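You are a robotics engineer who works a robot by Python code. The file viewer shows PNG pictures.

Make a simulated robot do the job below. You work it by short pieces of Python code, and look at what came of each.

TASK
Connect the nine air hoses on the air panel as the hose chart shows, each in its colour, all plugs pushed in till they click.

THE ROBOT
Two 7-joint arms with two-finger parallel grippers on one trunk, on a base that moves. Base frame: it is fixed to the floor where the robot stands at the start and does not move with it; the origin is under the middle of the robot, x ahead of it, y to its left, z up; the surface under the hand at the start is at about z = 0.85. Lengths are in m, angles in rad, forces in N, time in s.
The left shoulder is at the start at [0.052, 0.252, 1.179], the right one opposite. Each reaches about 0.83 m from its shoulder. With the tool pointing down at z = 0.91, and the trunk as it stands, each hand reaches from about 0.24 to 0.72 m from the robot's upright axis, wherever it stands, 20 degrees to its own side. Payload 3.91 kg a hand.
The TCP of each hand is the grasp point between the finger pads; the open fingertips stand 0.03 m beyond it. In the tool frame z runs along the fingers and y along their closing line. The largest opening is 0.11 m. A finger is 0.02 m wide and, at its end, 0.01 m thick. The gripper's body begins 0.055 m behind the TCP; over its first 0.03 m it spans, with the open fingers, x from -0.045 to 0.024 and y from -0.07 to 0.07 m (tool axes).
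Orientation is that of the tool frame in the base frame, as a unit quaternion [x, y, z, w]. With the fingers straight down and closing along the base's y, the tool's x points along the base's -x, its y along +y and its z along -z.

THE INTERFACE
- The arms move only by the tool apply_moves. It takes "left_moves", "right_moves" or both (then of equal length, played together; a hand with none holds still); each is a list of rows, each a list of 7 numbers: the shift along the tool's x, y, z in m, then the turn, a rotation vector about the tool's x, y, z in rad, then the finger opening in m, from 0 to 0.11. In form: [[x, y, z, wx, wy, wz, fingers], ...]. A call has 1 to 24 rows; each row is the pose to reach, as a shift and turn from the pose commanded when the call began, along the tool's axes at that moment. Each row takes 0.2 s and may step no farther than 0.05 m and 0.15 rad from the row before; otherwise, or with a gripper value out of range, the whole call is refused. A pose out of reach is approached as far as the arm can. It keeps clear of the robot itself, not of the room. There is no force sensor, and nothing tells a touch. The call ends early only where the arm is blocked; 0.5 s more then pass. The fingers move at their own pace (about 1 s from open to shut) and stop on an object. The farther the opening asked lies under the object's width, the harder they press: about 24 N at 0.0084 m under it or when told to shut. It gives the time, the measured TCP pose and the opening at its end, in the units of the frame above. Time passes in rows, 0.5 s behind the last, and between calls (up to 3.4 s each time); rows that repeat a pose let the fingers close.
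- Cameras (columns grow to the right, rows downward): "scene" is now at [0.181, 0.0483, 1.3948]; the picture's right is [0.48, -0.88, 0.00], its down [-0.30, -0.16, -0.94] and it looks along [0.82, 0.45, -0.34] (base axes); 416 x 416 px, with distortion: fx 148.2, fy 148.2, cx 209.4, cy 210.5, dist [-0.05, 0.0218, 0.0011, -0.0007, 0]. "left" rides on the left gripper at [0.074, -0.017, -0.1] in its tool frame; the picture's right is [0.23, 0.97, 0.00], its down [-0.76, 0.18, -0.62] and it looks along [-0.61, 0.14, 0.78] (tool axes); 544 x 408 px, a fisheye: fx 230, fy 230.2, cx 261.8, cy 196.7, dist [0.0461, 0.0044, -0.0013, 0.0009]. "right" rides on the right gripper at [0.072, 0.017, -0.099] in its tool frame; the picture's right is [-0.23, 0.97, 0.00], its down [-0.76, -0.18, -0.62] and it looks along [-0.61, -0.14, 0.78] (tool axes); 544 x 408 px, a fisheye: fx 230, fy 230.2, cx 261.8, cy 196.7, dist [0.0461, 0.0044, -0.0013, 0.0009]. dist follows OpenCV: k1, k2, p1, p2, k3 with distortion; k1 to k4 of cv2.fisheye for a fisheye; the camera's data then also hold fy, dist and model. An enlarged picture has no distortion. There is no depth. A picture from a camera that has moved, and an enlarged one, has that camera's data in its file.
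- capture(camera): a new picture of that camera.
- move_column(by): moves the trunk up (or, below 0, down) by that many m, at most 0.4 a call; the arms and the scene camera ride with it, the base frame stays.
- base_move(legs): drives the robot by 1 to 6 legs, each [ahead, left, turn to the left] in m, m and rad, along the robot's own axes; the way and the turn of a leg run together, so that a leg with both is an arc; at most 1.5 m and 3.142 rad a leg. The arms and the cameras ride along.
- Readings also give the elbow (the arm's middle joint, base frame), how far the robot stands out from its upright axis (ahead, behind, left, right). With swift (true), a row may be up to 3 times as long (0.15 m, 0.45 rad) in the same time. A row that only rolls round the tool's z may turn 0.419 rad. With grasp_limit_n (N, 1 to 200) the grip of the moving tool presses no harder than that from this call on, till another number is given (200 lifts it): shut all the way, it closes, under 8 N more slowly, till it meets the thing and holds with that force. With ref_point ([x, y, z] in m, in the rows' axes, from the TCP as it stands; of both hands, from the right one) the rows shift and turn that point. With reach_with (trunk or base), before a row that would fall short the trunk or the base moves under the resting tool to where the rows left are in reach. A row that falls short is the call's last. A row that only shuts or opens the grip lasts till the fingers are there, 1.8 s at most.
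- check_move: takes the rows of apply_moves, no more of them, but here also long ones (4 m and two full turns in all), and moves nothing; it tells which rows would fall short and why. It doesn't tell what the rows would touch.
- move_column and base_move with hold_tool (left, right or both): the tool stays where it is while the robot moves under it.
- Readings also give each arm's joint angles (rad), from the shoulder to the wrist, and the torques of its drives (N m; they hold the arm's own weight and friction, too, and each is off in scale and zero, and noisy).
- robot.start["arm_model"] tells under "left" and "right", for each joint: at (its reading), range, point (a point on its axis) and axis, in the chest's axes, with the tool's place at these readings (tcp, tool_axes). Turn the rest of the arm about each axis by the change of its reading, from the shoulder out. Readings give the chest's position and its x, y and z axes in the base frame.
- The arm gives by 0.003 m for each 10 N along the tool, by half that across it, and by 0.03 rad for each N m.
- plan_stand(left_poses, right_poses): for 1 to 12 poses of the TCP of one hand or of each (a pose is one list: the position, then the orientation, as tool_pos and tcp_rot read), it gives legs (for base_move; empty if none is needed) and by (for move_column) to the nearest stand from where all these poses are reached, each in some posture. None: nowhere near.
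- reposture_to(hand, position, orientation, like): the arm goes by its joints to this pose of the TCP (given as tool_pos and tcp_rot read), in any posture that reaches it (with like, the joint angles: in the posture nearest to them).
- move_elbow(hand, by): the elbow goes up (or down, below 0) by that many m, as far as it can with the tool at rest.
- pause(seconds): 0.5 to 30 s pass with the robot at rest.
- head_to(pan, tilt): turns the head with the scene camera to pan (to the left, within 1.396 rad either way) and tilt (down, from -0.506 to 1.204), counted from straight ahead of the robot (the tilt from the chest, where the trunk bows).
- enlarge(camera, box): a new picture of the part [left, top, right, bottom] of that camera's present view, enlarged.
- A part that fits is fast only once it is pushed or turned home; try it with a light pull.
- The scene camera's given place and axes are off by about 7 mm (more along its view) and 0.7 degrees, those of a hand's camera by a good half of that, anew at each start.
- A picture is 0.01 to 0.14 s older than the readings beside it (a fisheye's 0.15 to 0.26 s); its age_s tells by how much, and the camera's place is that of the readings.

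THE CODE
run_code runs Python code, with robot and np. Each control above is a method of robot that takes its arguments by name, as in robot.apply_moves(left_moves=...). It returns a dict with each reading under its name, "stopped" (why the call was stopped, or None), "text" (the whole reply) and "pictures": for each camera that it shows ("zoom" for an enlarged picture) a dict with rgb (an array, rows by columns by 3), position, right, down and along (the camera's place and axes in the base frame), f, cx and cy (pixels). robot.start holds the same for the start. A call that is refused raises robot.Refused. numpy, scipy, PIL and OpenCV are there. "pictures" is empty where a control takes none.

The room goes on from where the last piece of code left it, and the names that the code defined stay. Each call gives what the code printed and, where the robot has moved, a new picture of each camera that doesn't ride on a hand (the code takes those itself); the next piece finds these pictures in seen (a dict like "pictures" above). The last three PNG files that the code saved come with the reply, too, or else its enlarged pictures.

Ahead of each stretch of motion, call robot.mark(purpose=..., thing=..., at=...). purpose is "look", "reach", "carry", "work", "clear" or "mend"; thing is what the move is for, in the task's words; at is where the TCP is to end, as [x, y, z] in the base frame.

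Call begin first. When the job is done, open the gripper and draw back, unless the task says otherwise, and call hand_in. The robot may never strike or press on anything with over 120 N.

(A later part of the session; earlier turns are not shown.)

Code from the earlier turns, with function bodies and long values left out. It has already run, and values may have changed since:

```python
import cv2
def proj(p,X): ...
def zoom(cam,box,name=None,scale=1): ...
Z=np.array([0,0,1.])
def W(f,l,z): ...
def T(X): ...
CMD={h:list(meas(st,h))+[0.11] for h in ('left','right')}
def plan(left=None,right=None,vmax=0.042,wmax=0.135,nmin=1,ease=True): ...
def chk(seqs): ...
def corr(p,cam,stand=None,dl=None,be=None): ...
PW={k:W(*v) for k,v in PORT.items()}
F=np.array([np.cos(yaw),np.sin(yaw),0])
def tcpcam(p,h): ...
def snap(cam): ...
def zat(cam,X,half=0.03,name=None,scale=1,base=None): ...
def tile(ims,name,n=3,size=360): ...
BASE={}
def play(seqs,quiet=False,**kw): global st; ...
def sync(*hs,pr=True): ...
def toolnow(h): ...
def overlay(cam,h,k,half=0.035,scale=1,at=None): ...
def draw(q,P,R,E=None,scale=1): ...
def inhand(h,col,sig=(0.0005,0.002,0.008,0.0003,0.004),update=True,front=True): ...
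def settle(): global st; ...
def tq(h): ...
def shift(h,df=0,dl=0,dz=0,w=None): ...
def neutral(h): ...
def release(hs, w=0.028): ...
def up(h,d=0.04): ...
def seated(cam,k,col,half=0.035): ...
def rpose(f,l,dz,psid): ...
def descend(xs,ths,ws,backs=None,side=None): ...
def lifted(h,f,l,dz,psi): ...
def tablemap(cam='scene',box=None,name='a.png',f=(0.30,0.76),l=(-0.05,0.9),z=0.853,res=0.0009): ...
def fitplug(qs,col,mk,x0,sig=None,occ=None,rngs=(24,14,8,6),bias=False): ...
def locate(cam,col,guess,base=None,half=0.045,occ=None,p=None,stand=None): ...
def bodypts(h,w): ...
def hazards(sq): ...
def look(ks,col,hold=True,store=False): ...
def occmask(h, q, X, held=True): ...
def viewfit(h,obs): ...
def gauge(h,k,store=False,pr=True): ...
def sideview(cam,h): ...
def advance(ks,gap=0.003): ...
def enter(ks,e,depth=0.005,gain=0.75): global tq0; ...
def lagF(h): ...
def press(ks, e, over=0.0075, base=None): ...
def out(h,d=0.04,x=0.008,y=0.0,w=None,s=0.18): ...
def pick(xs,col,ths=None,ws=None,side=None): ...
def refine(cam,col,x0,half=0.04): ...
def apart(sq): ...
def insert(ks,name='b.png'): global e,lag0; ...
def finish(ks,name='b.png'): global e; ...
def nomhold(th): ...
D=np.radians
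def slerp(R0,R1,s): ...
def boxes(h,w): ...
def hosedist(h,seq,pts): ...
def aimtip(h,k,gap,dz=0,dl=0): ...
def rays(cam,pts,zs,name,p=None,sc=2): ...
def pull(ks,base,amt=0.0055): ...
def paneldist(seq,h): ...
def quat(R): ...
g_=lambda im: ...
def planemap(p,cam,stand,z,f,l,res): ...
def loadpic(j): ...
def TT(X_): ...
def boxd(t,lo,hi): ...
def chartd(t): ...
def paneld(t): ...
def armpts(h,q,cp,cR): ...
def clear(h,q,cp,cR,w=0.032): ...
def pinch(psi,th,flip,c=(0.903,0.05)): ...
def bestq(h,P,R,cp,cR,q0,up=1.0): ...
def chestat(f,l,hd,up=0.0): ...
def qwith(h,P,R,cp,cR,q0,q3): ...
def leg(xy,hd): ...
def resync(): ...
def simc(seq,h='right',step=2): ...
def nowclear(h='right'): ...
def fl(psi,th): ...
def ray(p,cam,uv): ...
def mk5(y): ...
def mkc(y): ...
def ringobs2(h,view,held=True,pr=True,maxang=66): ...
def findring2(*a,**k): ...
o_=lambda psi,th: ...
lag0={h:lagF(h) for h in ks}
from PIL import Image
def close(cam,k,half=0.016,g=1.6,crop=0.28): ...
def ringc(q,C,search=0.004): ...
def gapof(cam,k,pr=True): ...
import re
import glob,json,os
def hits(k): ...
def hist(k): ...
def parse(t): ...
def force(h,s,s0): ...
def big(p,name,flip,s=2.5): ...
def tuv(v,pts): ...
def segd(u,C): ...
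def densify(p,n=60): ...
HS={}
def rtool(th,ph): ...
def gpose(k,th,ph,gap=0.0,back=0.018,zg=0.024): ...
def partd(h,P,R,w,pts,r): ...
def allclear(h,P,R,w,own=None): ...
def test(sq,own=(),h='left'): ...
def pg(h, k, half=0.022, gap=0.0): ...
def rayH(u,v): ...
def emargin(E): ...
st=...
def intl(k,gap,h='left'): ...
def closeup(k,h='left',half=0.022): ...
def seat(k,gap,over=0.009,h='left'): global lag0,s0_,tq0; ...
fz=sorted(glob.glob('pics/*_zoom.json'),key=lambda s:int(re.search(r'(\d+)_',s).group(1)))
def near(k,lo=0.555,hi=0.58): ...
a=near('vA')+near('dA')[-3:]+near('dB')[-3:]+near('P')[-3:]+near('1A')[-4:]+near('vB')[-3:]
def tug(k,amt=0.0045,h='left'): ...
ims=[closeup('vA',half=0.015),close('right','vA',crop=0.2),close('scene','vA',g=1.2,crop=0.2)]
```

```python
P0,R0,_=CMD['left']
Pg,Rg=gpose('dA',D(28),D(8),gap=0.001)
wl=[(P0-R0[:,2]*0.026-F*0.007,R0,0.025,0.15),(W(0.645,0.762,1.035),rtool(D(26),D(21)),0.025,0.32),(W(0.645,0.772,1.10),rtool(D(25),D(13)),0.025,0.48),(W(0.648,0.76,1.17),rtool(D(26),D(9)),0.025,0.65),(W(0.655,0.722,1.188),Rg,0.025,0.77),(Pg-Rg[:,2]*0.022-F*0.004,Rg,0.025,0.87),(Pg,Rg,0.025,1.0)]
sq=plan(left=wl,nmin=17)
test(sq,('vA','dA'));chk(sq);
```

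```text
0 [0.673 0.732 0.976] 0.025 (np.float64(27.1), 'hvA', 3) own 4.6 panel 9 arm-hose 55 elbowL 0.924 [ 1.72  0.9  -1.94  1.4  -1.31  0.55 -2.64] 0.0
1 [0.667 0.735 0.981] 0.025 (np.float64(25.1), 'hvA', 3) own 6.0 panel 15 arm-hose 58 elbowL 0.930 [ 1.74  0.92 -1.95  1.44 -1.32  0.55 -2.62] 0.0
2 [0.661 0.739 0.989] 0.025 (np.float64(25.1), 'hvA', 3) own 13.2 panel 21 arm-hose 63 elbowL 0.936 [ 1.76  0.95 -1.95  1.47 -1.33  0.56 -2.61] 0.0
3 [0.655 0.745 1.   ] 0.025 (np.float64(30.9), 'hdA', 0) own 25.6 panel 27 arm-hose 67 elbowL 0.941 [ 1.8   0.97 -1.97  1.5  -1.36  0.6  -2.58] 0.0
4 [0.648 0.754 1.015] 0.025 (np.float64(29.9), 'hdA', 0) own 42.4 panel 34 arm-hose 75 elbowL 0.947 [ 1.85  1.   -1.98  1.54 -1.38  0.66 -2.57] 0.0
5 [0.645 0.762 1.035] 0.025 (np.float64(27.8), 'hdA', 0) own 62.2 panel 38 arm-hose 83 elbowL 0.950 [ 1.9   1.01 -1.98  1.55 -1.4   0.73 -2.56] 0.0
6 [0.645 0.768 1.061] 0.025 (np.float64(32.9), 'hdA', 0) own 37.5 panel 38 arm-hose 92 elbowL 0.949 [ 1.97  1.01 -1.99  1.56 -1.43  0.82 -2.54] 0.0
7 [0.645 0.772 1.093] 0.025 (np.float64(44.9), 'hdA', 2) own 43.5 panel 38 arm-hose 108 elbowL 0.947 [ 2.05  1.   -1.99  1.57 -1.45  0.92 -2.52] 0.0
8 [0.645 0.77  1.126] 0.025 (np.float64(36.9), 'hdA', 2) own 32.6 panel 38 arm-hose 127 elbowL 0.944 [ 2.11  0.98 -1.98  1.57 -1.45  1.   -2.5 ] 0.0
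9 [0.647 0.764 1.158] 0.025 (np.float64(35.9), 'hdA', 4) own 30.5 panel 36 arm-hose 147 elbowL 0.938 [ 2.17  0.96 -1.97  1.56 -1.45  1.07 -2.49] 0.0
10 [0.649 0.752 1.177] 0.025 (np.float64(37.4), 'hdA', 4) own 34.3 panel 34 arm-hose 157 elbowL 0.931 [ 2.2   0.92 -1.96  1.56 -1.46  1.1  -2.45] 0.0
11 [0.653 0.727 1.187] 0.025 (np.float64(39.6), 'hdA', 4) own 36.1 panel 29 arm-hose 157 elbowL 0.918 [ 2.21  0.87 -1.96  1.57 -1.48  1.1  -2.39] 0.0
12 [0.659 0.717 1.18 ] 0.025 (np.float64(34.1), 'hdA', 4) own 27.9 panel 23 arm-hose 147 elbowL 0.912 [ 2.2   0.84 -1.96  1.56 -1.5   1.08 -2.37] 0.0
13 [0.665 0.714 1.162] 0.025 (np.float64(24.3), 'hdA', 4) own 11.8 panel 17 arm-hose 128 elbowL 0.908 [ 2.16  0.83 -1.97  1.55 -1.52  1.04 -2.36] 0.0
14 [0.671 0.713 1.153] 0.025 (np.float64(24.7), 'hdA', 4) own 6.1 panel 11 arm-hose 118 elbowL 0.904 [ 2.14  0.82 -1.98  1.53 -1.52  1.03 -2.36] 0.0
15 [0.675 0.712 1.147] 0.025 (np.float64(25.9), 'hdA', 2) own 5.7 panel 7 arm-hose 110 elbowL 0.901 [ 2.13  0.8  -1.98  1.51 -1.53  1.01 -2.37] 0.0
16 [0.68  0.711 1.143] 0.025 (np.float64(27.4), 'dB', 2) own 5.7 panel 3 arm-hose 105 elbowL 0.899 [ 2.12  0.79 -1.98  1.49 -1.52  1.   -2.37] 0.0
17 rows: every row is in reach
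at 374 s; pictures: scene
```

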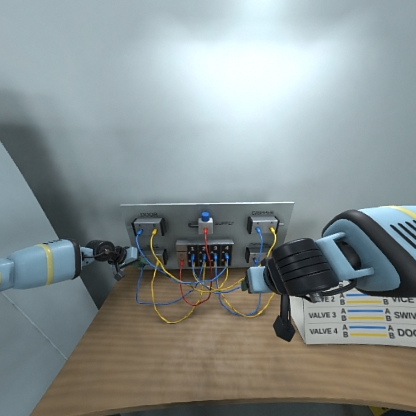

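```python
sq=plan(left=wl,nmin=19)
robot.mark(purpose='mend',thing='blue plug at DOOR A',at=[float(x) for x in Pg])
play(sq);sync('left');BASE['right']=snap('right')
t,d=intl('dA',0.001);print((t*1000).round(2),d.round(3))
ims=[pg('left','dA',gap=0.0005),close('right','vA',crop=0.2),close('scene','vA',g=1.2,crop=0.2)]
for cam,k in (('left','dA'),('right','vA'),('scene','vA')):
    try: ims.append(gapof(cam,k)[1])
    except Exception as ex: print(cam,ex)
tile([np.ascontiguousarray(i) for i in ims],'a.png',3,500)
```

```text
t 377.7 stopped: None
left tcp [0.6806 0.7125 1.1432] w 0.0247 elbow [0.33  0.898 1.335] q [ 2.12  0.78 -1.99  1.48 -1.5   1.   -2.4 ] 
right tcp [0.4392 0.2923 1.1219] w 0.0799 elbow [ 0.318 -0.002  1.372] q [ 2.2   0.66 -1.93  2.37 -1.89  1.32 -1.41] {'elbow': np.float64(0.356), 'fore': np.float64(0.315), 'hand': np.float64(0.243)}
left cam-tcp [0.6819 0.7121 1.1433] vs aim mm [2.4 1.  0.4] mrad [-2.8  5.1 -8.1] | vs true [ 1.3 -1.   0.7] [-0.5  4.7 -7.4]
[ 2.19 -0.83 23.37] [-0.886  0.007  0.464]
left dA gap -2.66 mm tilt [ 0.01  -0.077 -0.011] ring 0.86 [ 0.  -1.2 -0.6] n 110 med 0.41
right vA gap -0.81 mm tilt [-0.    -0.086  0.029] ring 0.37 [ 0.  -3.6  1.1] n 40 med 0.59
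scene vA gap 0.82 mm tilt [ 0.075 -0.001 -0.009] ring 0.80 [ 0.  -0.8  0.4] n 38 med 0.57
at 378 s; pictures: scene, a.png
```

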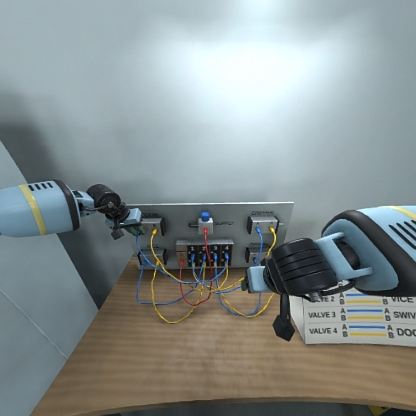

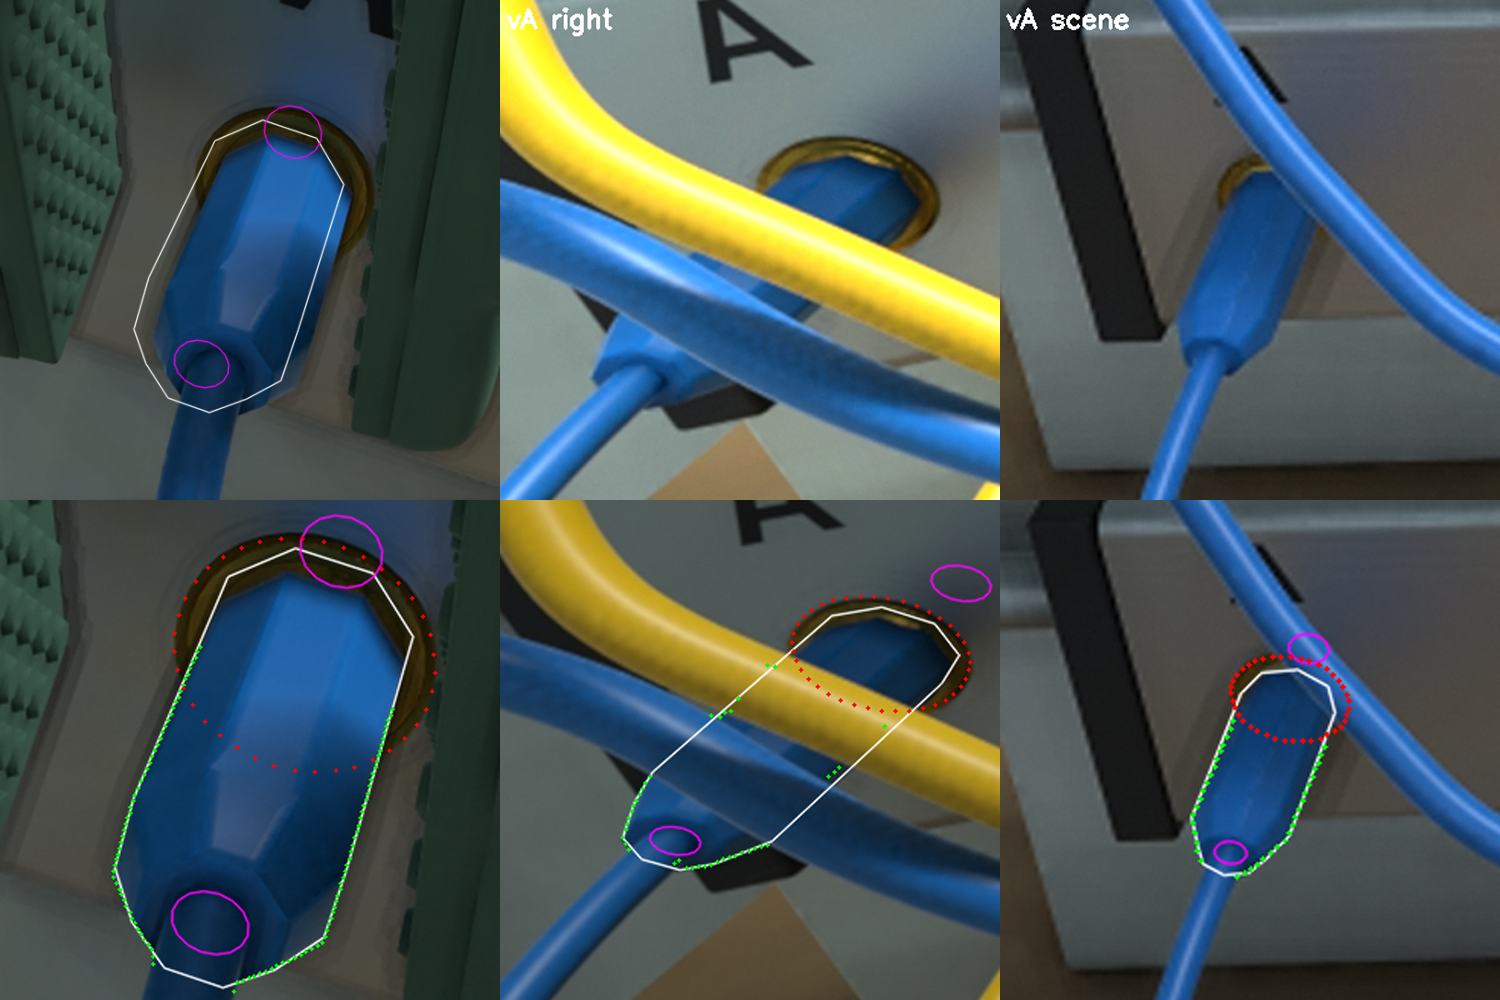

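```python
def intl(k,gap,h='left'):
    p=zat(h,PW[k]-F*0.012,0.025,base=BASE[h]);q=corr(p,h);C,s=ringc(q,PW[k]);C,s=ringc(q,C,0.002)
    if s<0.75: C=PW[k]
    P,R=toolnow(h);print('ring',round(s,2),(T(C-PW[k])*1000).round(1));return R.T@(C-F*(gap+0.018)-P),R.T@F
print(intl('dA',0.001))
robot.mark(purpose='mend',thing='press the blue plug at DOOR A home',at=[float(x) for x in CMD['left'][0]+F*0.001])
ims=seat('dA',0.001,0.0105)
BASE['right']=snap('right')
tile(ims+[close('right','dA',half=0.03,crop=0.25)],'a.png',3,520)
```

```text
ring 0.86 [-0.  -1.2 -0.6]
(array([ 0.0025, -0.0019,  0.024 ]), array([-0.8858,  0.0073,  0.4639]))
ring 0.86 [-0.  -1.2 -0.6]
dA stopped None width 0.0119 force [17.3 -0.7  0.5] went mm 0.91 lag 10.6
at 380 s; pictures: scene, a.png
```

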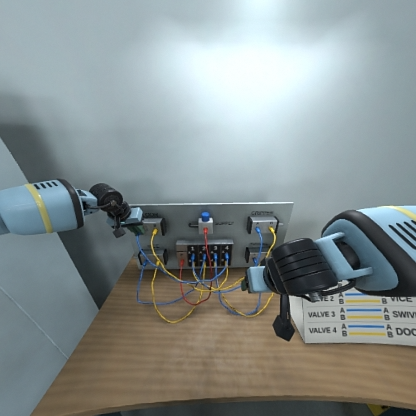

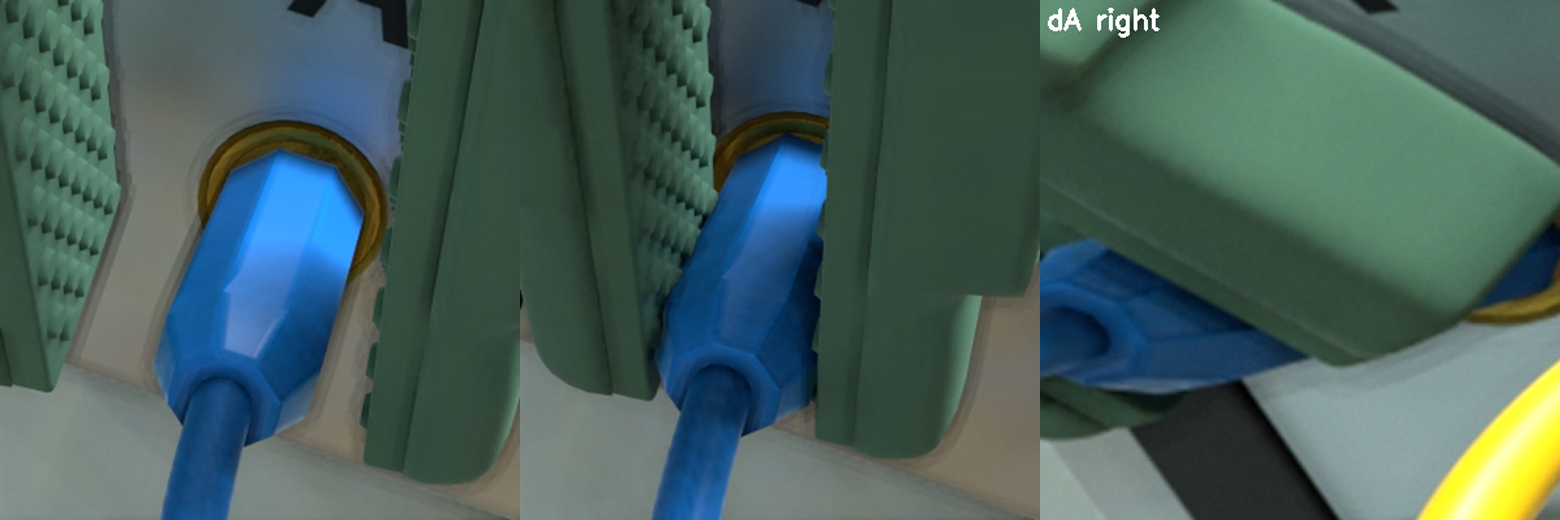

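```python
def letgo(h='left',w=0.025):
    P=CMD[h][0]-F*(lagF(h)-lag0[h])*0.9;R=CMD[h][1]
    play({h:[(P,R,0.0),(P,R,w),(P,R,w)]},quiet=True);sync(h,pr=False)
robot.mark(purpose='clear',thing='blue plug at DOOR A',at=[float(x) for x in CMD['left'][0]])
letgo();print(st['left_width'],st['stopped'],T(CMD['left'][0]))
BASE['right']=snap('right')
tile([ims[0],closeup('dA'),close('right','dA',half=0.03,crop=0.15)],'a.png',3,520)
```

```text
0.0253 None [0.6833 0.7094 1.1431]
at 381 s; pictures: scene, a.png
```

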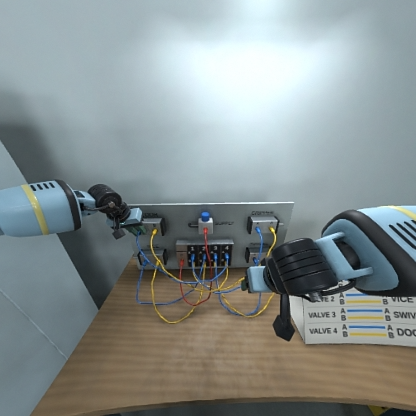

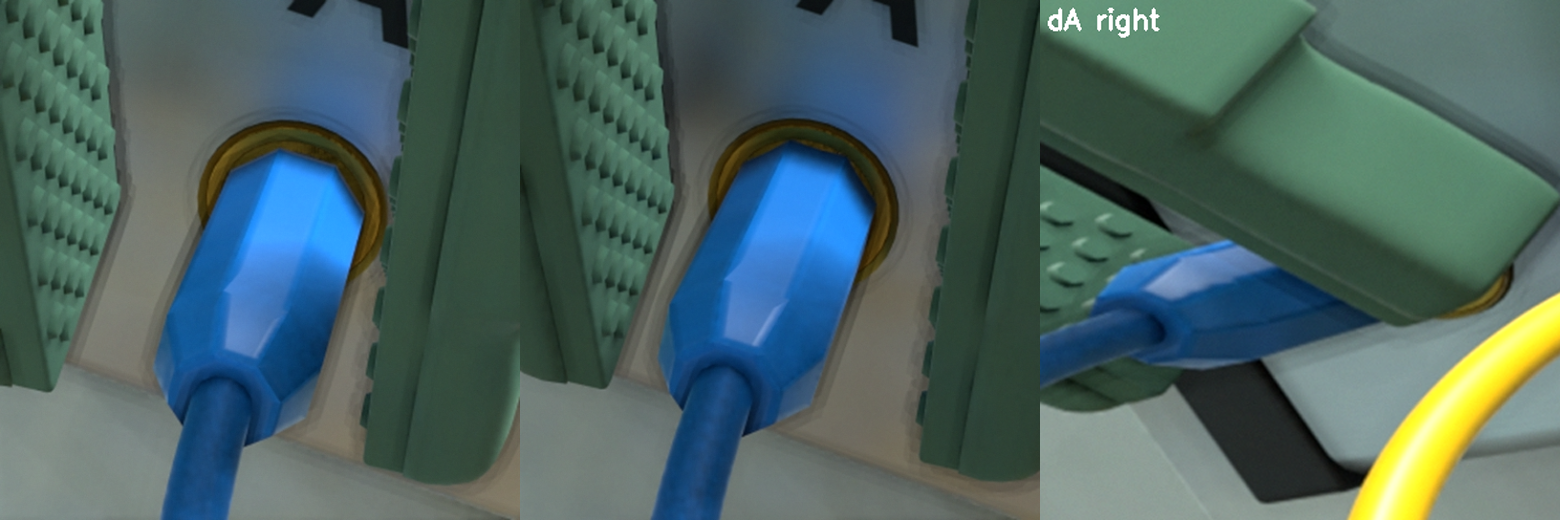

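```python
def ringview(cam,k,g=1.8):
    p=zat(cam,PW[k],0.016 if cam!='scene' else 0.03,base=BASE.get(cam) if cam!='scene' else None);q=corr(p,cam);uv=proj(q,PW[k]-F*0.002)
    r=np.linalg.norm(proj(q,PW[k]+Z*0.008)-proj(q,PW[k]-Z*0.008))*1.1
    M=np.array([[400/(2*r),0,200-uv[0]*400/(2*r)],[0,400/(2*r),200-uv[1]*400/(2*r)]]);c=cv2.warpAffine(p['rgb'],M,(400,400),flags=cv2.INTER_CUBIC)
    if cam!='scene': c=c[::-1,::-1]
    c=np.ascontiguousarray(np.clip(c*g,0,255).astype(np.uint8));cv2.putText(c,k+' '+cam,(5,22),0,0.7,(255,255,255),2);return c
tile([ringview('right',k) for k in ['vA','vB','P','1A','2A','4A','1B','2B']],'a.png',4,400)
P0,R0,_=CMD['left']
Pg,Rg=gpose('1A',D(26),D(15),gap=0.001)
wl=[(P0-R0[:,2]*0.024-F*0.005,R0,0.025,0.13),(W(0.652,0.695,1.195),rtool(D(25),D(8)),0.025,0.25),(W(0.645,0.61,1.175),rtool(D(23),D(10)),0.025,0.42),(W(0.648,0.54,1.105),rtool(D(23),D(13)),0.025,0.6),(W(0.66,0.514,1.045),rtool(D(25),D(15)),0.025,0.76),(Pg-Rg[:,2]*0.022-F*0.003,Rg,0.025,0.87),(Pg,Rg,0.025,1.0)]
sq=plan(left=wl,nmin=19)
test(sq,('1A','dA'));chk(sq);
apart({'left':sq['left'],'right':[tuple(CMD['right'])]*len(sq['left'])})
```

```text
0 [0.679 0.71  1.147] 0.025 (np.float64(28.0), 'dB', 2) own 4.4 panel 3 arm-hose 109 elbowL 0.899 [ 2.12  0.79 -1.98  1.49 -1.51  1.01 -2.37] 0.0
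1 [0.674 0.711 1.153] 0.025 (np.float64(27.9), 'hdA', 4) own 4.6 panel 8 arm-hose 116 elbowL 0.902 [ 2.14  0.8  -1.98  1.51 -1.51  1.02 -2.37] 0.0
2 [0.669 0.712 1.161] 0.025 (np.float64(27.1), 'hdA', 4) own 8.5 panel 13 arm-hose 125 elbowL 0.905 [ 2.16  0.81 -1.98  1.53 -1.51  1.04 -2.36] 0.0
3 [0.662 0.711 1.173] 0.025 (np.float64(30.4), 'hdA', 4) own 19.0 panel 20 arm-hose 139 elbowL 0.906 [ 2.18  0.82 -1.97  1.54 -1.49  1.07 -2.37] 0.0
4 [0.654 0.702 1.191] 0.025 (np.float64(39.7), 'hdA', 3) own 35.6 panel 28 arm-hose 158 elbowL 0.903 [ 2.21  0.81 -1.96  1.55 -1.45  1.12 -2.36] 0.0
5 [0.651 0.687 1.194] 0.025 (np.float64(40.2), 'hdA', 3) own 39.2 panel 32 arm-hose 162 elbowL 0.895 [ 2.22  0.78 -1.95  1.55 -1.43  1.14 -2.34] 0.0
6 [0.648 0.656 1.189] 0.025 (np.float64(36.6), 'hdB', 3) own 47.1 panel 35 arm-hose 159 elbowL 0.881 [ 2.2   0.72 -1.95  1.56 -1.43  1.13 -2.27] 0.0
7 [0.646 0.619 1.178] 0.025 (np.float64(24.6), 'hdB', 3) own 71.6 panel 38 arm-hose 149 elbowL 0.862 [ 2.18  0.65 -1.94  1.56 -1.44  1.11 -2.19] 0.0
8 [0.644 0.589 1.162] 0.025 (np.float64(37.6), 'hdB', 1) own 93.0 panel 40 arm-hose 137 elbowL 0.846 [ 2.15  0.6  -1.95  1.56 -1.46  1.07 -2.12] 0.0
9 [0.645 0.561 1.134] 0.025 (np.float64(54.6), 'hdB', 1) own 97.5 panel 39 arm-hose 118 elbowL 0.829 [ 2.1   0.54 -1.96  1.56 -1.5   1.01 -2.05] 0.0
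10 [0.648 0.54  1.106] 0.025 (np.float64(44.3), 'hdB', 0) own 95.5 panel 36 arm-hose 101 elbowL 0.814 [ 2.05  0.5  -1.97  1.54 -1.54  0.95 -2.  ] 0.0
11 [0.652 0.527 1.08 ] 0.025 (np.float64(36.4), 'hdB', 0) own 67.8 panel 32 arm-hose 86 elbowL 0.804 [ 2.    0.46 -1.99  1.52 -1.59  0.9  -1.95] 0.0
12 [0.657 0.517 1.056] 0.025 (np.float64(33.5), 'hdB', 0) own 43.4 panel 26 arm-hose 74 elbowL 0.795 [ 1.96  0.43 -2.    1.5  -1.64  0.84 -1.92] 0.0
13 [0.662 0.513 1.04 ] 0.025 (np.float64(30.2), 'hred', 0) own 26.9 panel 22 arm-hose 65 elbowL 0.789 [ 1.93  0.41 -2.01  1.47 -1.68  0.81 -1.9 ] 0.0
14 [0.665 0.51  1.029] 0.025 (np.float64(28.3), 'h1A', 4) own 16.5 panel 18 arm-hose 60 elbowL 0.784 [ 1.91  0.4  -2.02  1.45 -1.7   0.79 -1.88] 0.0
15 [0.669 0.508 1.02 ] 0.025 (np.float64(26.6), 'h1A', 4) own 9.4 panel 14 arm-hose 56 elbowL 0.779 [ 1.89  0.38 -2.03  1.43 -1.71  0.78 -1.88] 0.0
16 [0.673 0.506 1.013] 0.025 (np.float64(24.4), '2A', 4) own 5.8 panel 10 arm-hose 54 elbowL 0.775 [ 1.87  0.37 -2.03  1.4  -1.71  0.77 -1.89] 0.0
17 [0.677 0.505 1.008] 0.025 (np.float64(22.0), '2A', 4) own 5.6 panel 6 arm-hose 53 elbowL 0.771 [ 1.86  0.36 -2.03  1.37 -1.71  0.76 -1.91] 0.0
18 [0.68  0.504 1.004] 0.025 (np.float64(21.2), '2A', 4) own 5.7 panel 2 arm-hose 53 elbowL 0.768 [ 1.85  0.35 -2.03  1.35 -1.7   0.75 -1.92] 0.0
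19 rows: every row is in reach
hands apart 0.172 wrists 0.363
hose chord max 0.482
at 381 s; pictures: scene, a.png
```

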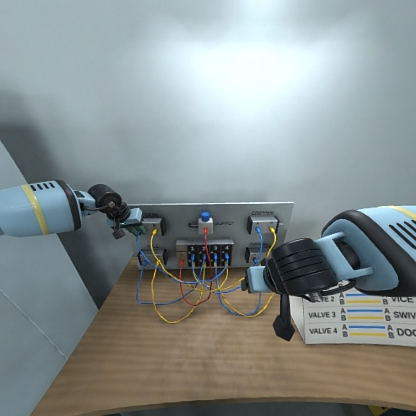

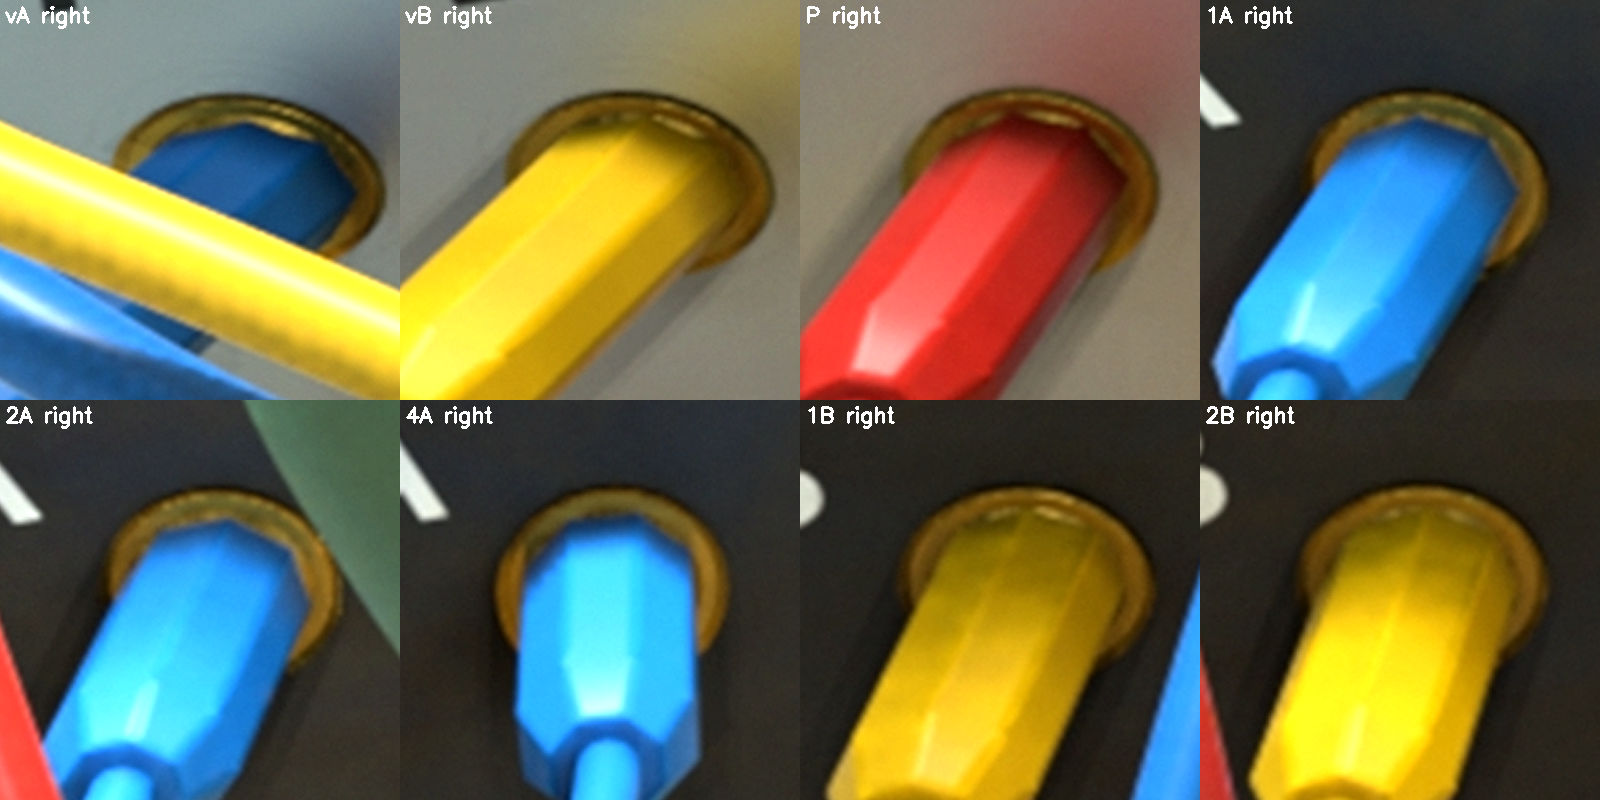

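```python
Pg,Rg=gpose('1A',D(26),D(15),gap=0.002)
wl[-2]=(Pg-Rg[:,2]*0.022-F*0.003,Rg,0.025,0.87);wl[-1]=(Pg,Rg,0.025,1.0)
sq=plan(left=wl,nmin=20)
robot.mark(purpose='mend',thing='blue plug at VALVE 1 A',at=[float(x) for x in Pg])
play(sq);sync('left');BASE['right']=snap('right')
t,d=intl('1A',0.0005);print((t*1000).round(2),d.round(3))
tile([pg('left','1A',gap=0.0),BASE['left']['rgb'][::-1,::-1][:,68:476],ringview('right','dA'),ringview('right','dB')],'a.png',4,420)
zoom('scene',[115,190,295,340],'b.png',2);
```

```text
t 385.1 stopped: None
left tcp [0.6797 0.5056 1.003 ] w 0.0253 elbow [0.406 0.769 1.277] q [ 1.86  0.35 -2.04  1.36 -1.7   0.75 -1.92] 
right tcp [0.4392 0.2906 1.1197] w 0.0799 elbow [ 0.319 -0.007  1.367] q [ 2.2   0.66 -1.92  2.37 -1.89  1.32 -1.41] {'elbow': np.float64(0.351), 'fore': np.float64(0.312), 'hand': np.float64(0.241)}
left cam-tcp [0.6784 0.504  1.003 ] vs aim mm [-1.   0.4 -0.8] mrad [ 1.2  2.5 -2.6] | vs true [-0.6 -1.6 -0.3] [ 0.7  5.4 -2.7]
ring 0.9 [ 0.  -1.1 -2.3]
[-1.49 -1.12 26.76] [-0.9    0.002  0.436]
at 385 s; pictures: scene, a.png, b.png
```

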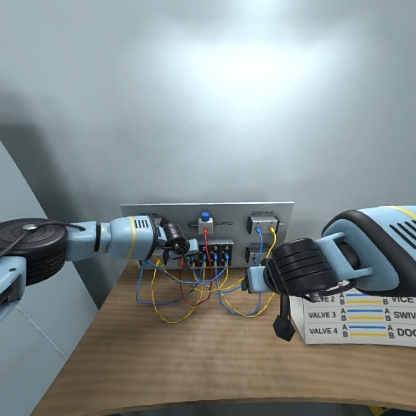

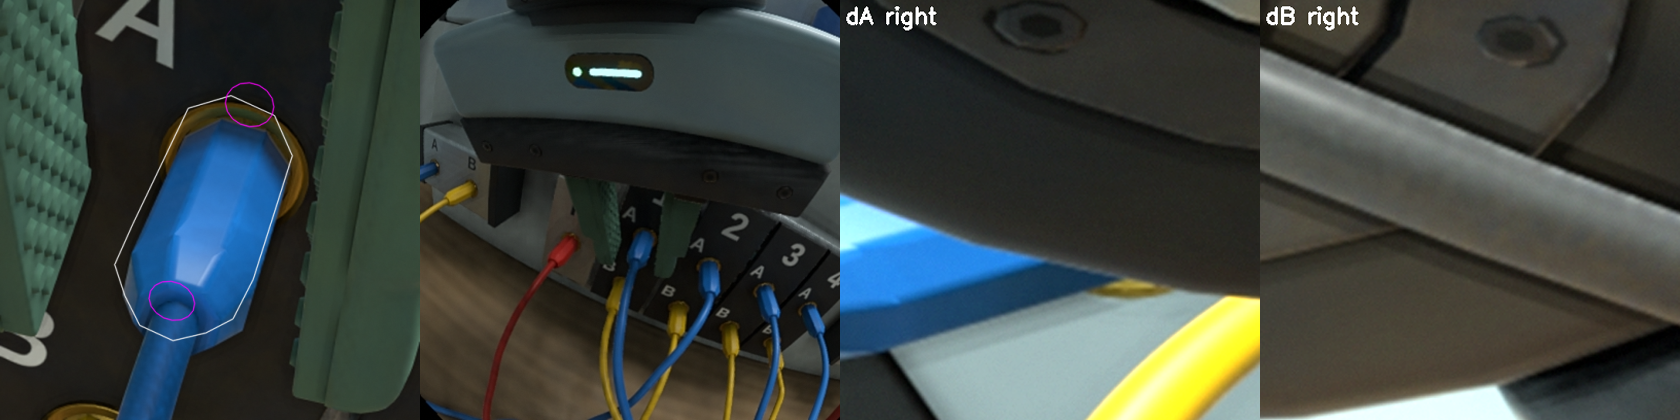

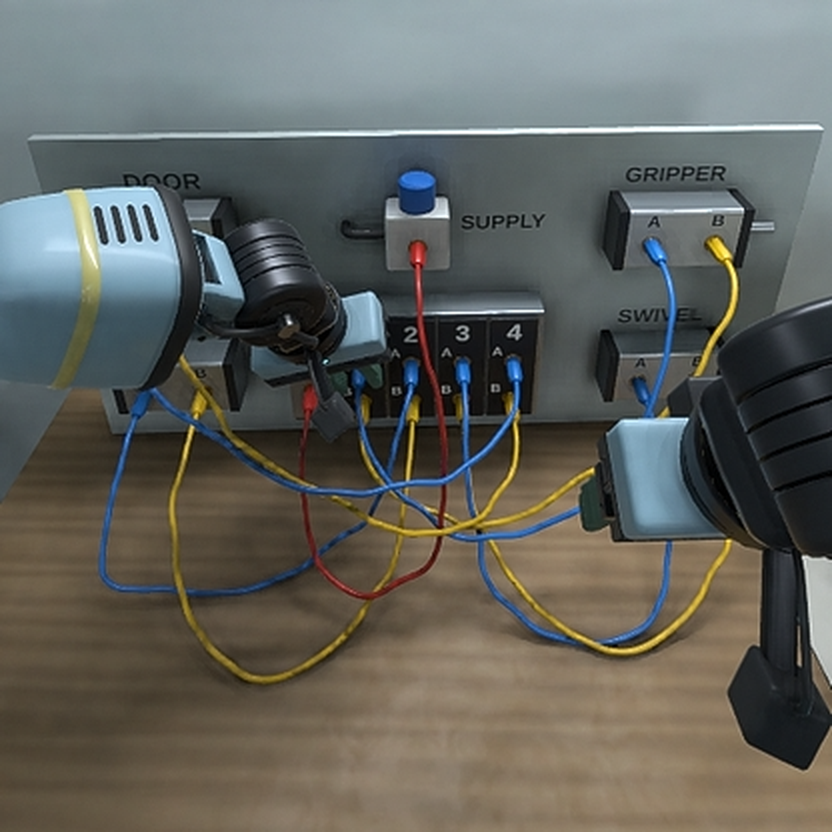

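```python
robot.mark(purpose='mend',thing='press the blue plug at VALVE 1 A home',at=[float(x) for x in CMD['left'][0]+F*0.001])
ims=seat('1A',0.001,0.011)
if not st['stopped']:
    robot.mark(purpose='clear',thing='blue plug at VALVE 1 A',at=[float(x) for x in CMD['left'][0]])
    letgo();print(st['left_width'],st['stopped'],T(CMD['left'][0]))
tile(ims+[closeup('1A'),ringview('left','2A')],'a.png',4,420)
P0,R0,_=CMD['left']
for th,ph in [(20,30),(20,33),(20,36),(22,34),(25,34),(15,30),(15,33)]:
    Pg,Rg=gpose('2A',D(th),D(ph),gap=0.001)
    print(th,ph,allclear('left',Pg,Rg,0.023,'2A'),partd('left',Pg,Rg,0.023,HS['red'],0.0023),paneldist([(Pg,Rg,0.023)],'left'))
```

```text
ring 0.9 [-0.  -1.1 -2.3]
1A stopped None width 0.0116 force [22.7 -5.  -4.1] went mm 1.62 lag 10.4
0.025 None [0.6821 0.5042 1.0035]
20 30 (np.float64(8.2), 'hred', 0) (np.float64(0.008217029937868268), 0) [0]
20 33 (np.float64(10.2), '1A', 1) (np.float64(0.01323197006579524), 0) [0]
20 36 (np.float64(8.7), '1A', 1) (np.float64(0.018119782867236624), 0) [0]
22 34 (np.float64(9.7), '1A', 1) (np.float64(0.013498726461120096), 0) [3]
25 34 (np.float64(9.7), '1A', 1) (np.float64(0.011578476554372018), 0) [2]
15 30 (np.float64(11.3), 'hred', 0) (np.float64(0.01132135182414865), 0) [0]
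15 33 (np.float64(10.2), '1A', 1) (np.float64(0.016671091237457095), 0) [0]
at 388 s; pictures: scene, a.png
```

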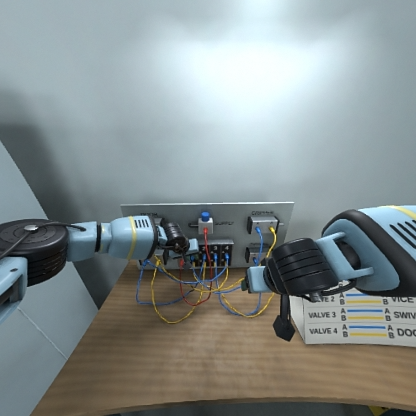

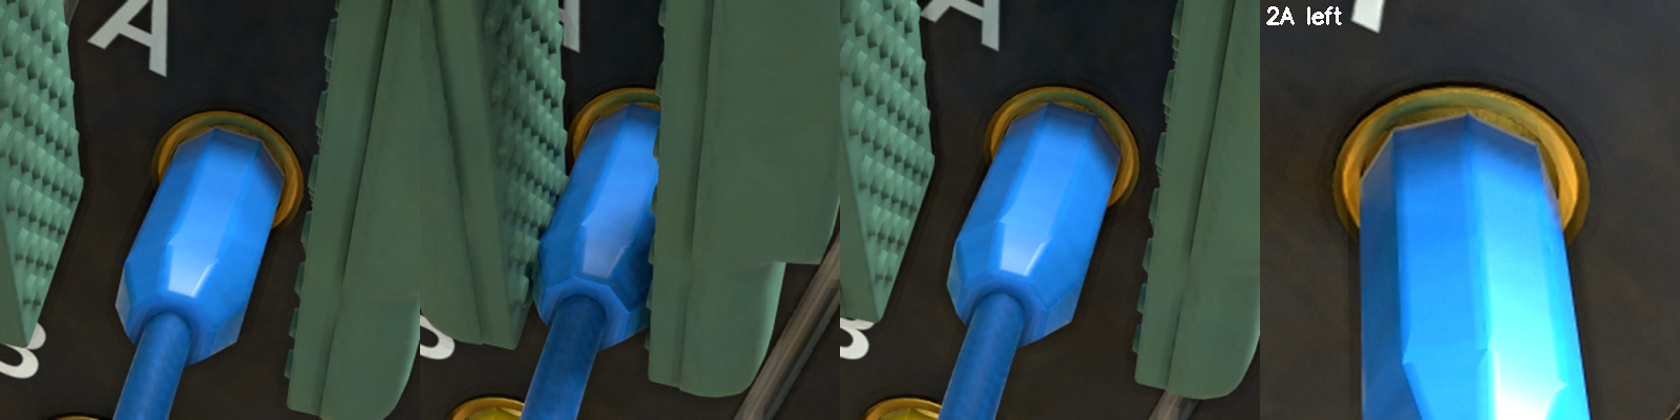

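```python
P0,R0,_=CMD['left']
Pg,Rg=gpose('2A',D(23),D(33),gap=0.001,zg=0.025);Pg=Pg+W(0,-0.001,-0.0015)
wl=[(P0-R0[:,2]*0.016-F*0.002,R0,0.024,0.22),(W(0.672,0.497,1.031),rtool(D(24),D(23)),0.023,0.45),(Pg-Rg[:,2]*0.024-F*0.001+W(0,0,0.002),Rg,0.023,0.68),(Pg,Rg,0.023,1.0)]
sq=plan(left=wl,nmin=11)
test(sq,('1A','2A'));chk(sq);
print([round(partd('left',P,R,w,HS['red'],0.0023)[0]*1000) for P,R,w in sq['left']])
print([round(partd('left',P,R,w,HS['dB'],0.0023)[0]*1000) for P,R,w in sq['left']])
print([round(partd('left',P,R,w,HS['dA'],0.0023)[0]*1000) for P,R,w in sq['left']])
```

```text
0 [0.679 0.506 1.007] 0.025 (np.float64(23.5), '2A', 4) own 4.0 panel 4 arm-hose 51 elbowL 0.772 [ 1.86  0.36 -2.03  1.36 -1.69  0.75 -1.93] 0.0
1 [0.675 0.508 1.012] 0.024 (np.float64(25.6), '2A', 4) own 3.8 panel 8 arm-hose 52 elbowL 0.776 [ 1.86  0.37 -2.01  1.39 -1.7   0.76 -1.92] 0.0
2 [0.673 0.508 1.018] 0.024 (np.float64(27.6), '2A', 4) own 6.6 panel 10 arm-hose 54 elbowL 0.779 [ 1.87  0.38 -2.01  1.4  -1.7   0.77 -1.92] 0.0
3 [0.673 0.505 1.026] 0.023 (np.float64(28.0), '2A', 4) own 6.2 panel 10 arm-hose 56 elbowL 0.786 [ 1.87  0.4  -1.98  1.4  -1.65  0.75 -1.95] 0.0
4 [0.672 0.497 1.031] 0.023 (np.float64(23.4), 'hred', 0) own 7.4 panel 12 arm-hose 58 elbowL 0.790 [ 1.85  0.42 -1.95  1.4  -1.61  0.72 -1.98] 0.0
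5 [0.671 0.484 1.028] 0.023 (np.float64(15.7), 'hred', 0) own 5.9 panel 13 arm-hose 56 elbowL 0.791 [ 1.81  0.42 -1.91  1.39 -1.58  0.67 -1.99] 0.0
6 [0.671 0.47  1.022] 0.023 (np.float64(9.9), 'hred', 0) own 13.2 panel 13 arm-hose 47 elbowL 0.790 [ 1.77  0.42 -1.88  1.37 -1.55  0.61 -2.02] 0.0
7 [0.672 0.465 1.016] 0.023 (np.float64(8.1), 'hred', 0) own 5.8 panel 12 arm-hose 45 elbowL 0.785 [ 1.75  0.4  -1.88  1.35 -1.55  0.59 -2.02] 0.0
8 [0.675 0.461 1.01 ] 0.023 (np.float64(7.8), 'hred', 0) own 2.1 panel 9 arm-hose 44 elbowL 0.779 [ 1.74  0.39 -1.88  1.33 -1.54  0.59 -2.03] 0.0
9 [0.678 0.458 1.005] 0.023 (np.float64(9.0), 'hred', 0) own 3.0 panel 6 arm-hose 42 elbowL 0.775 [ 1.72  0.37 -1.87  1.3  -1.54  0.58 -2.05] 0.0
10 [0.681 0.458 1.001] 0.023 (np.float64(10.2), '1A', 1) own 4.7 panel 3 arm-hose 39 elbowL 0.771 [ 1.71  0.36 -1.87  1.28 -1.53  0.58 -2.07] 0.0
11 rows: every row is in reach
[32, 32, 31, 29, 23, 16, 10, 8, 8, 9, 11]
[30, 28, 29, 31, 33, 35, 39, 43, 43, 42, 41]
[36, 41, 47, 55, 58, 57, 55, 53, 48, 43, 38]
at 388 s; pictures: scene
```

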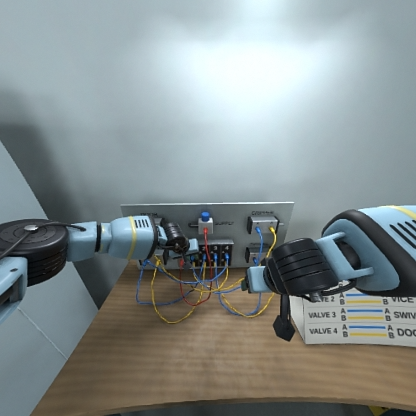

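```python
wl=[(P0-R0[:,2]*0.016-F*0.002,R0,0.024,0.2),(W(0.672,0.499,1.034),rtool(D(24),D(23)),0.024,0.42),(Pg-Rg[:,2]*0.027,Rg,0.024,0.64),(Pg-Rg[:,2]*0.013,Rg,0.024,0.81),(Pg,Rg,0.024,1.0)]
sq=plan(left=wl,nmin=12)
test(sq,('1A','2A'))
own=min(min(partd('left',P,R,w,np.array([PW[k]-F*s for s in(0.003,0.012,0.02,0.028)]),0.0068)[0] for k in('1A','2A')) for P,R,w in sq['left']);print(own)
if own>0.0028:
    robot.mark(purpose='mend',thing='blue plug at VALVE 2 A',at=[float(x) for x in Pg])
    play(sq);sync('left');BASE['right']=snap('right')
    t,d=intl('2A',0.0005);print((t*1000).round(2),d.round(3))
    tile([pg('left','2A',gap=0.0),BASE['left']['rgb'][::-1,::-1][:,68:476]],'a.png',2,520)
    zoom('scene',[150,205,260,315],'b.png',2);
```

```text
0 [0.679 0.506 1.007] 0.025 (np.float64(23.5), '2A', 4) own 4.0 panel 4 arm-hose 51 elbowL 0.771 [ 1.86  0.36 -2.03  1.36 -1.69  0.75 -1.93] 0.0
1 [0.675 0.508 1.012] 0.024 (np.float64(25.6), '2A', 4) own 3.7 panel 8 arm-hose 52 elbowL 0.776 [ 1.86  0.37 -2.01  1.39 -1.7   0.76 -1.92] 0.0
2 [0.673 0.508 1.018] 0.024 (np.float64(27.5), '2A', 4) own 6.4 panel 10 arm-hose 54 elbowL 0.779 [ 1.87  0.38 -2.01  1.4  -1.7   0.77 -1.92] 0.0
3 [0.673 0.506 1.026] 0.024 (np.float64(29.1), '2A', 4) own 7.6 panel 10 arm-hose 56 elbowL 0.786 [ 1.87  0.41 -1.98  1.4  -1.65  0.75 -1.95] 0.0
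4 [0.672 0.5   1.034] 0.024 (np.float64(25.2), 'hred', 0) own 10.8 panel 11 arm-hose 58 elbowL 0.791 [ 1.86  0.42 -1.95  1.4  -1.61  0.73 -1.98] 0.0
5 [0.671 0.49  1.031] 0.024 (np.float64(19.3), 'hred', 0) own 5.9 panel 13 arm-hose 56 elbowL 0.793 [ 1.83  0.43 -1.92  1.4  -1.58  0.68 -1.99] 0.0
6 [0.671 0.474 1.024] 0.024 (np.float64(11.4), 'hred', 0) own 11.0 panel 13 arm-hose 49 elbowL 0.791 [ 1.78  0.42 -1.89  1.38 -1.56  0.62 -2.01] 0.0
7 [0.672 0.468 1.017] 0.024 (np.float64(10.1), '1A', 1) own 9.5 panel 12 arm-hose 43 elbowL 0.788 [ 1.75  0.41 -1.88  1.36 -1.54  0.59 -2.03] 0.0
8 [0.676 0.465 1.012] 0.024 (np.float64(9.7), '1A', 1) own 5.8 panel 8 arm-hose 41 elbowL 0.782 [ 1.74  0.4  -1.88  1.33 -1.54  0.59 -2.04] 0.0
9 [0.678 0.462 1.007] 0.024 (np.float64(9.7), '1A', 1) own 5.2 panel 6 arm-hose 40 elbowL 0.777 [ 1.73  0.38 -1.87  1.31 -1.53  0.59 -2.05] 0.0
10 [0.68  0.459 1.003] 0.024 (np.float64(9.7), '1A', 1) own 5.2 panel 4 arm-hose 40 elbowL 0.774 [ 1.72  0.37 -1.87  1.29 -1.53  0.58 -2.06] 0.0
11 [0.681 0.458 1.001] 0.024 (np.float64(9.7), '1A', 1) own 5.2 panel 3 arm-hose 39 elbowL 0.771 [ 1.71  0.36 -1.87  1.28 -1.53  0.58 -2.07] 0.0
0.003695163194546841
t 391.3 stopped: None
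left tcp [0.6799 0.4558 1.0005] w 0.025 elbow [0.408 0.769 1.238] q [ 1.73  0.36 -1.9   1.28 -1.53  0.57 -2.05] 
right tcp [0.4397 0.2921 1.1225] w 0.0799 elbow [ 0.32  -0.004  1.369] q [ 2.2   0.66 -1.92  2.37 -1.89  1.32 -1.41] {'elbow': np.float64(0.352), 'fore': np.float64(0.314), 'hand': np.float64(0.243)}
left cam-tcp [0.6803 0.4561 1.0005] vs aim mm [-0.9 -1.5 -0.2] mrad [ 5.8 -5.9  0.9] | vs true [-0.8 -1.9  0.1] [-0.2 -1.1 -4.7]
ring 0.84 [-0.  -0.4 -0.6]
[-2.    1.05 23.66] [-0.918  0.002  0.396]
at 391 s; pictures: scene, a.png, b.png
```

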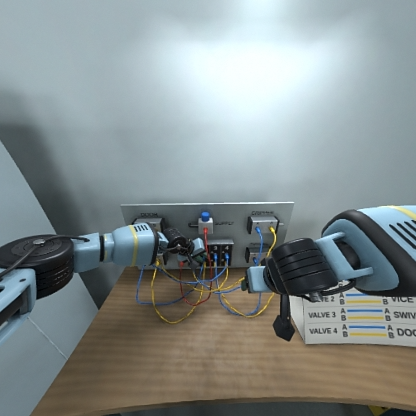

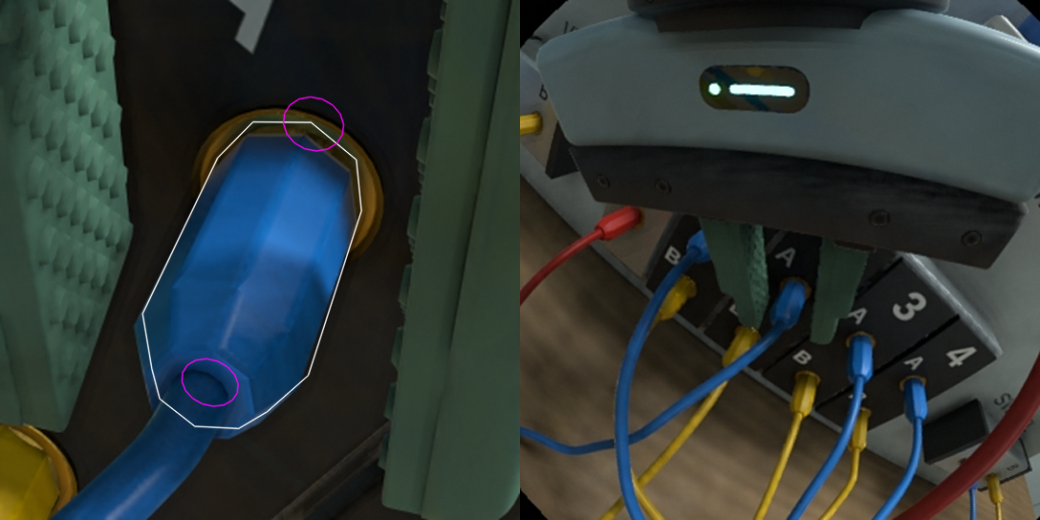

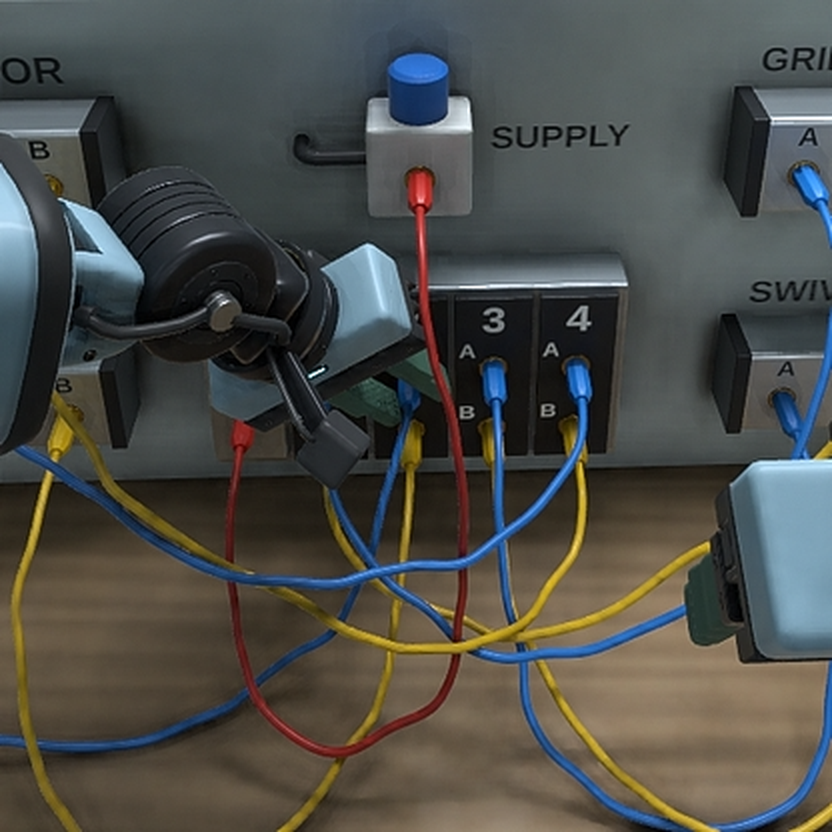

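```python
robot.mark(purpose='mend',thing='press the blue plug at VALVE 2 A home',at=[float(x) for x in CMD['left'][0]+F*0.001])
ims=seat('2A',0.001,0.011)
if not st['stopped']:
    robot.mark(purpose='work',thing='light pull on the blue plug at VALVE 2 A',at=[float(x) for x in CMD['left'][0]])
    ims=[ims[0]]+tug('2A',0.004)
tile(ims,'a.png',3,540)
```

```text
ring 0.85 [ 0.  -0.4 -0.6]
2A stopped None width 0.0123 force [22.3 -4.8 -4.4] went mm 1.31 lag 10.7
2A stopped None force [-5.2 -0.3 -0.8] went mm -0.97 lag -3.0
at 395 s; pictures: scene, a.png
```

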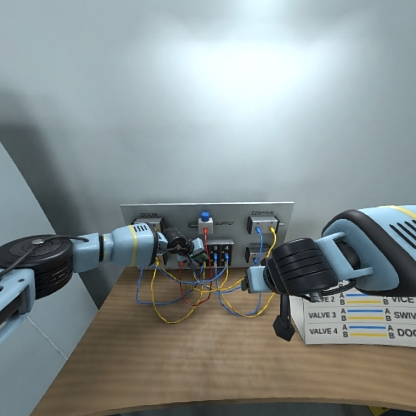

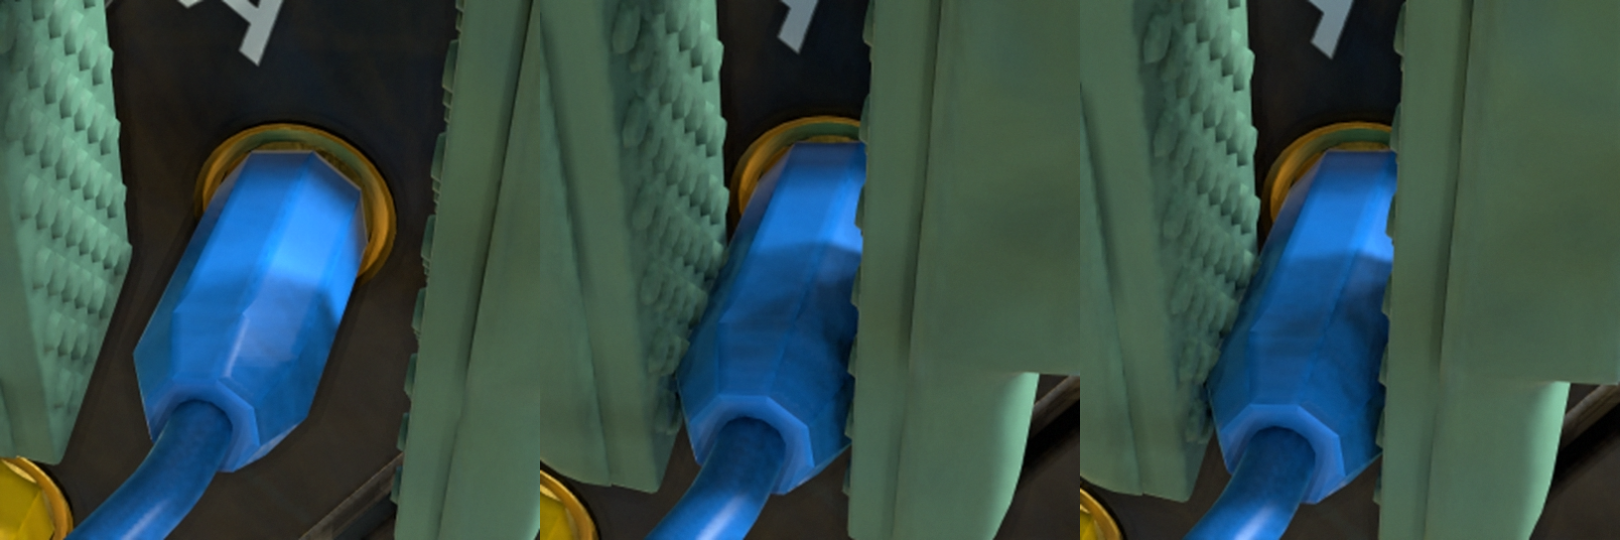

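```python
ims2=tug('2A',0.0062)
tile([ims[1]]+ims2,'a.png',3,540)
```

```text
2A stopped None force [-7.3  0.8  0.1] went mm -1.47 lag -4.7
at 396 s; pictures: scene, a.png
```

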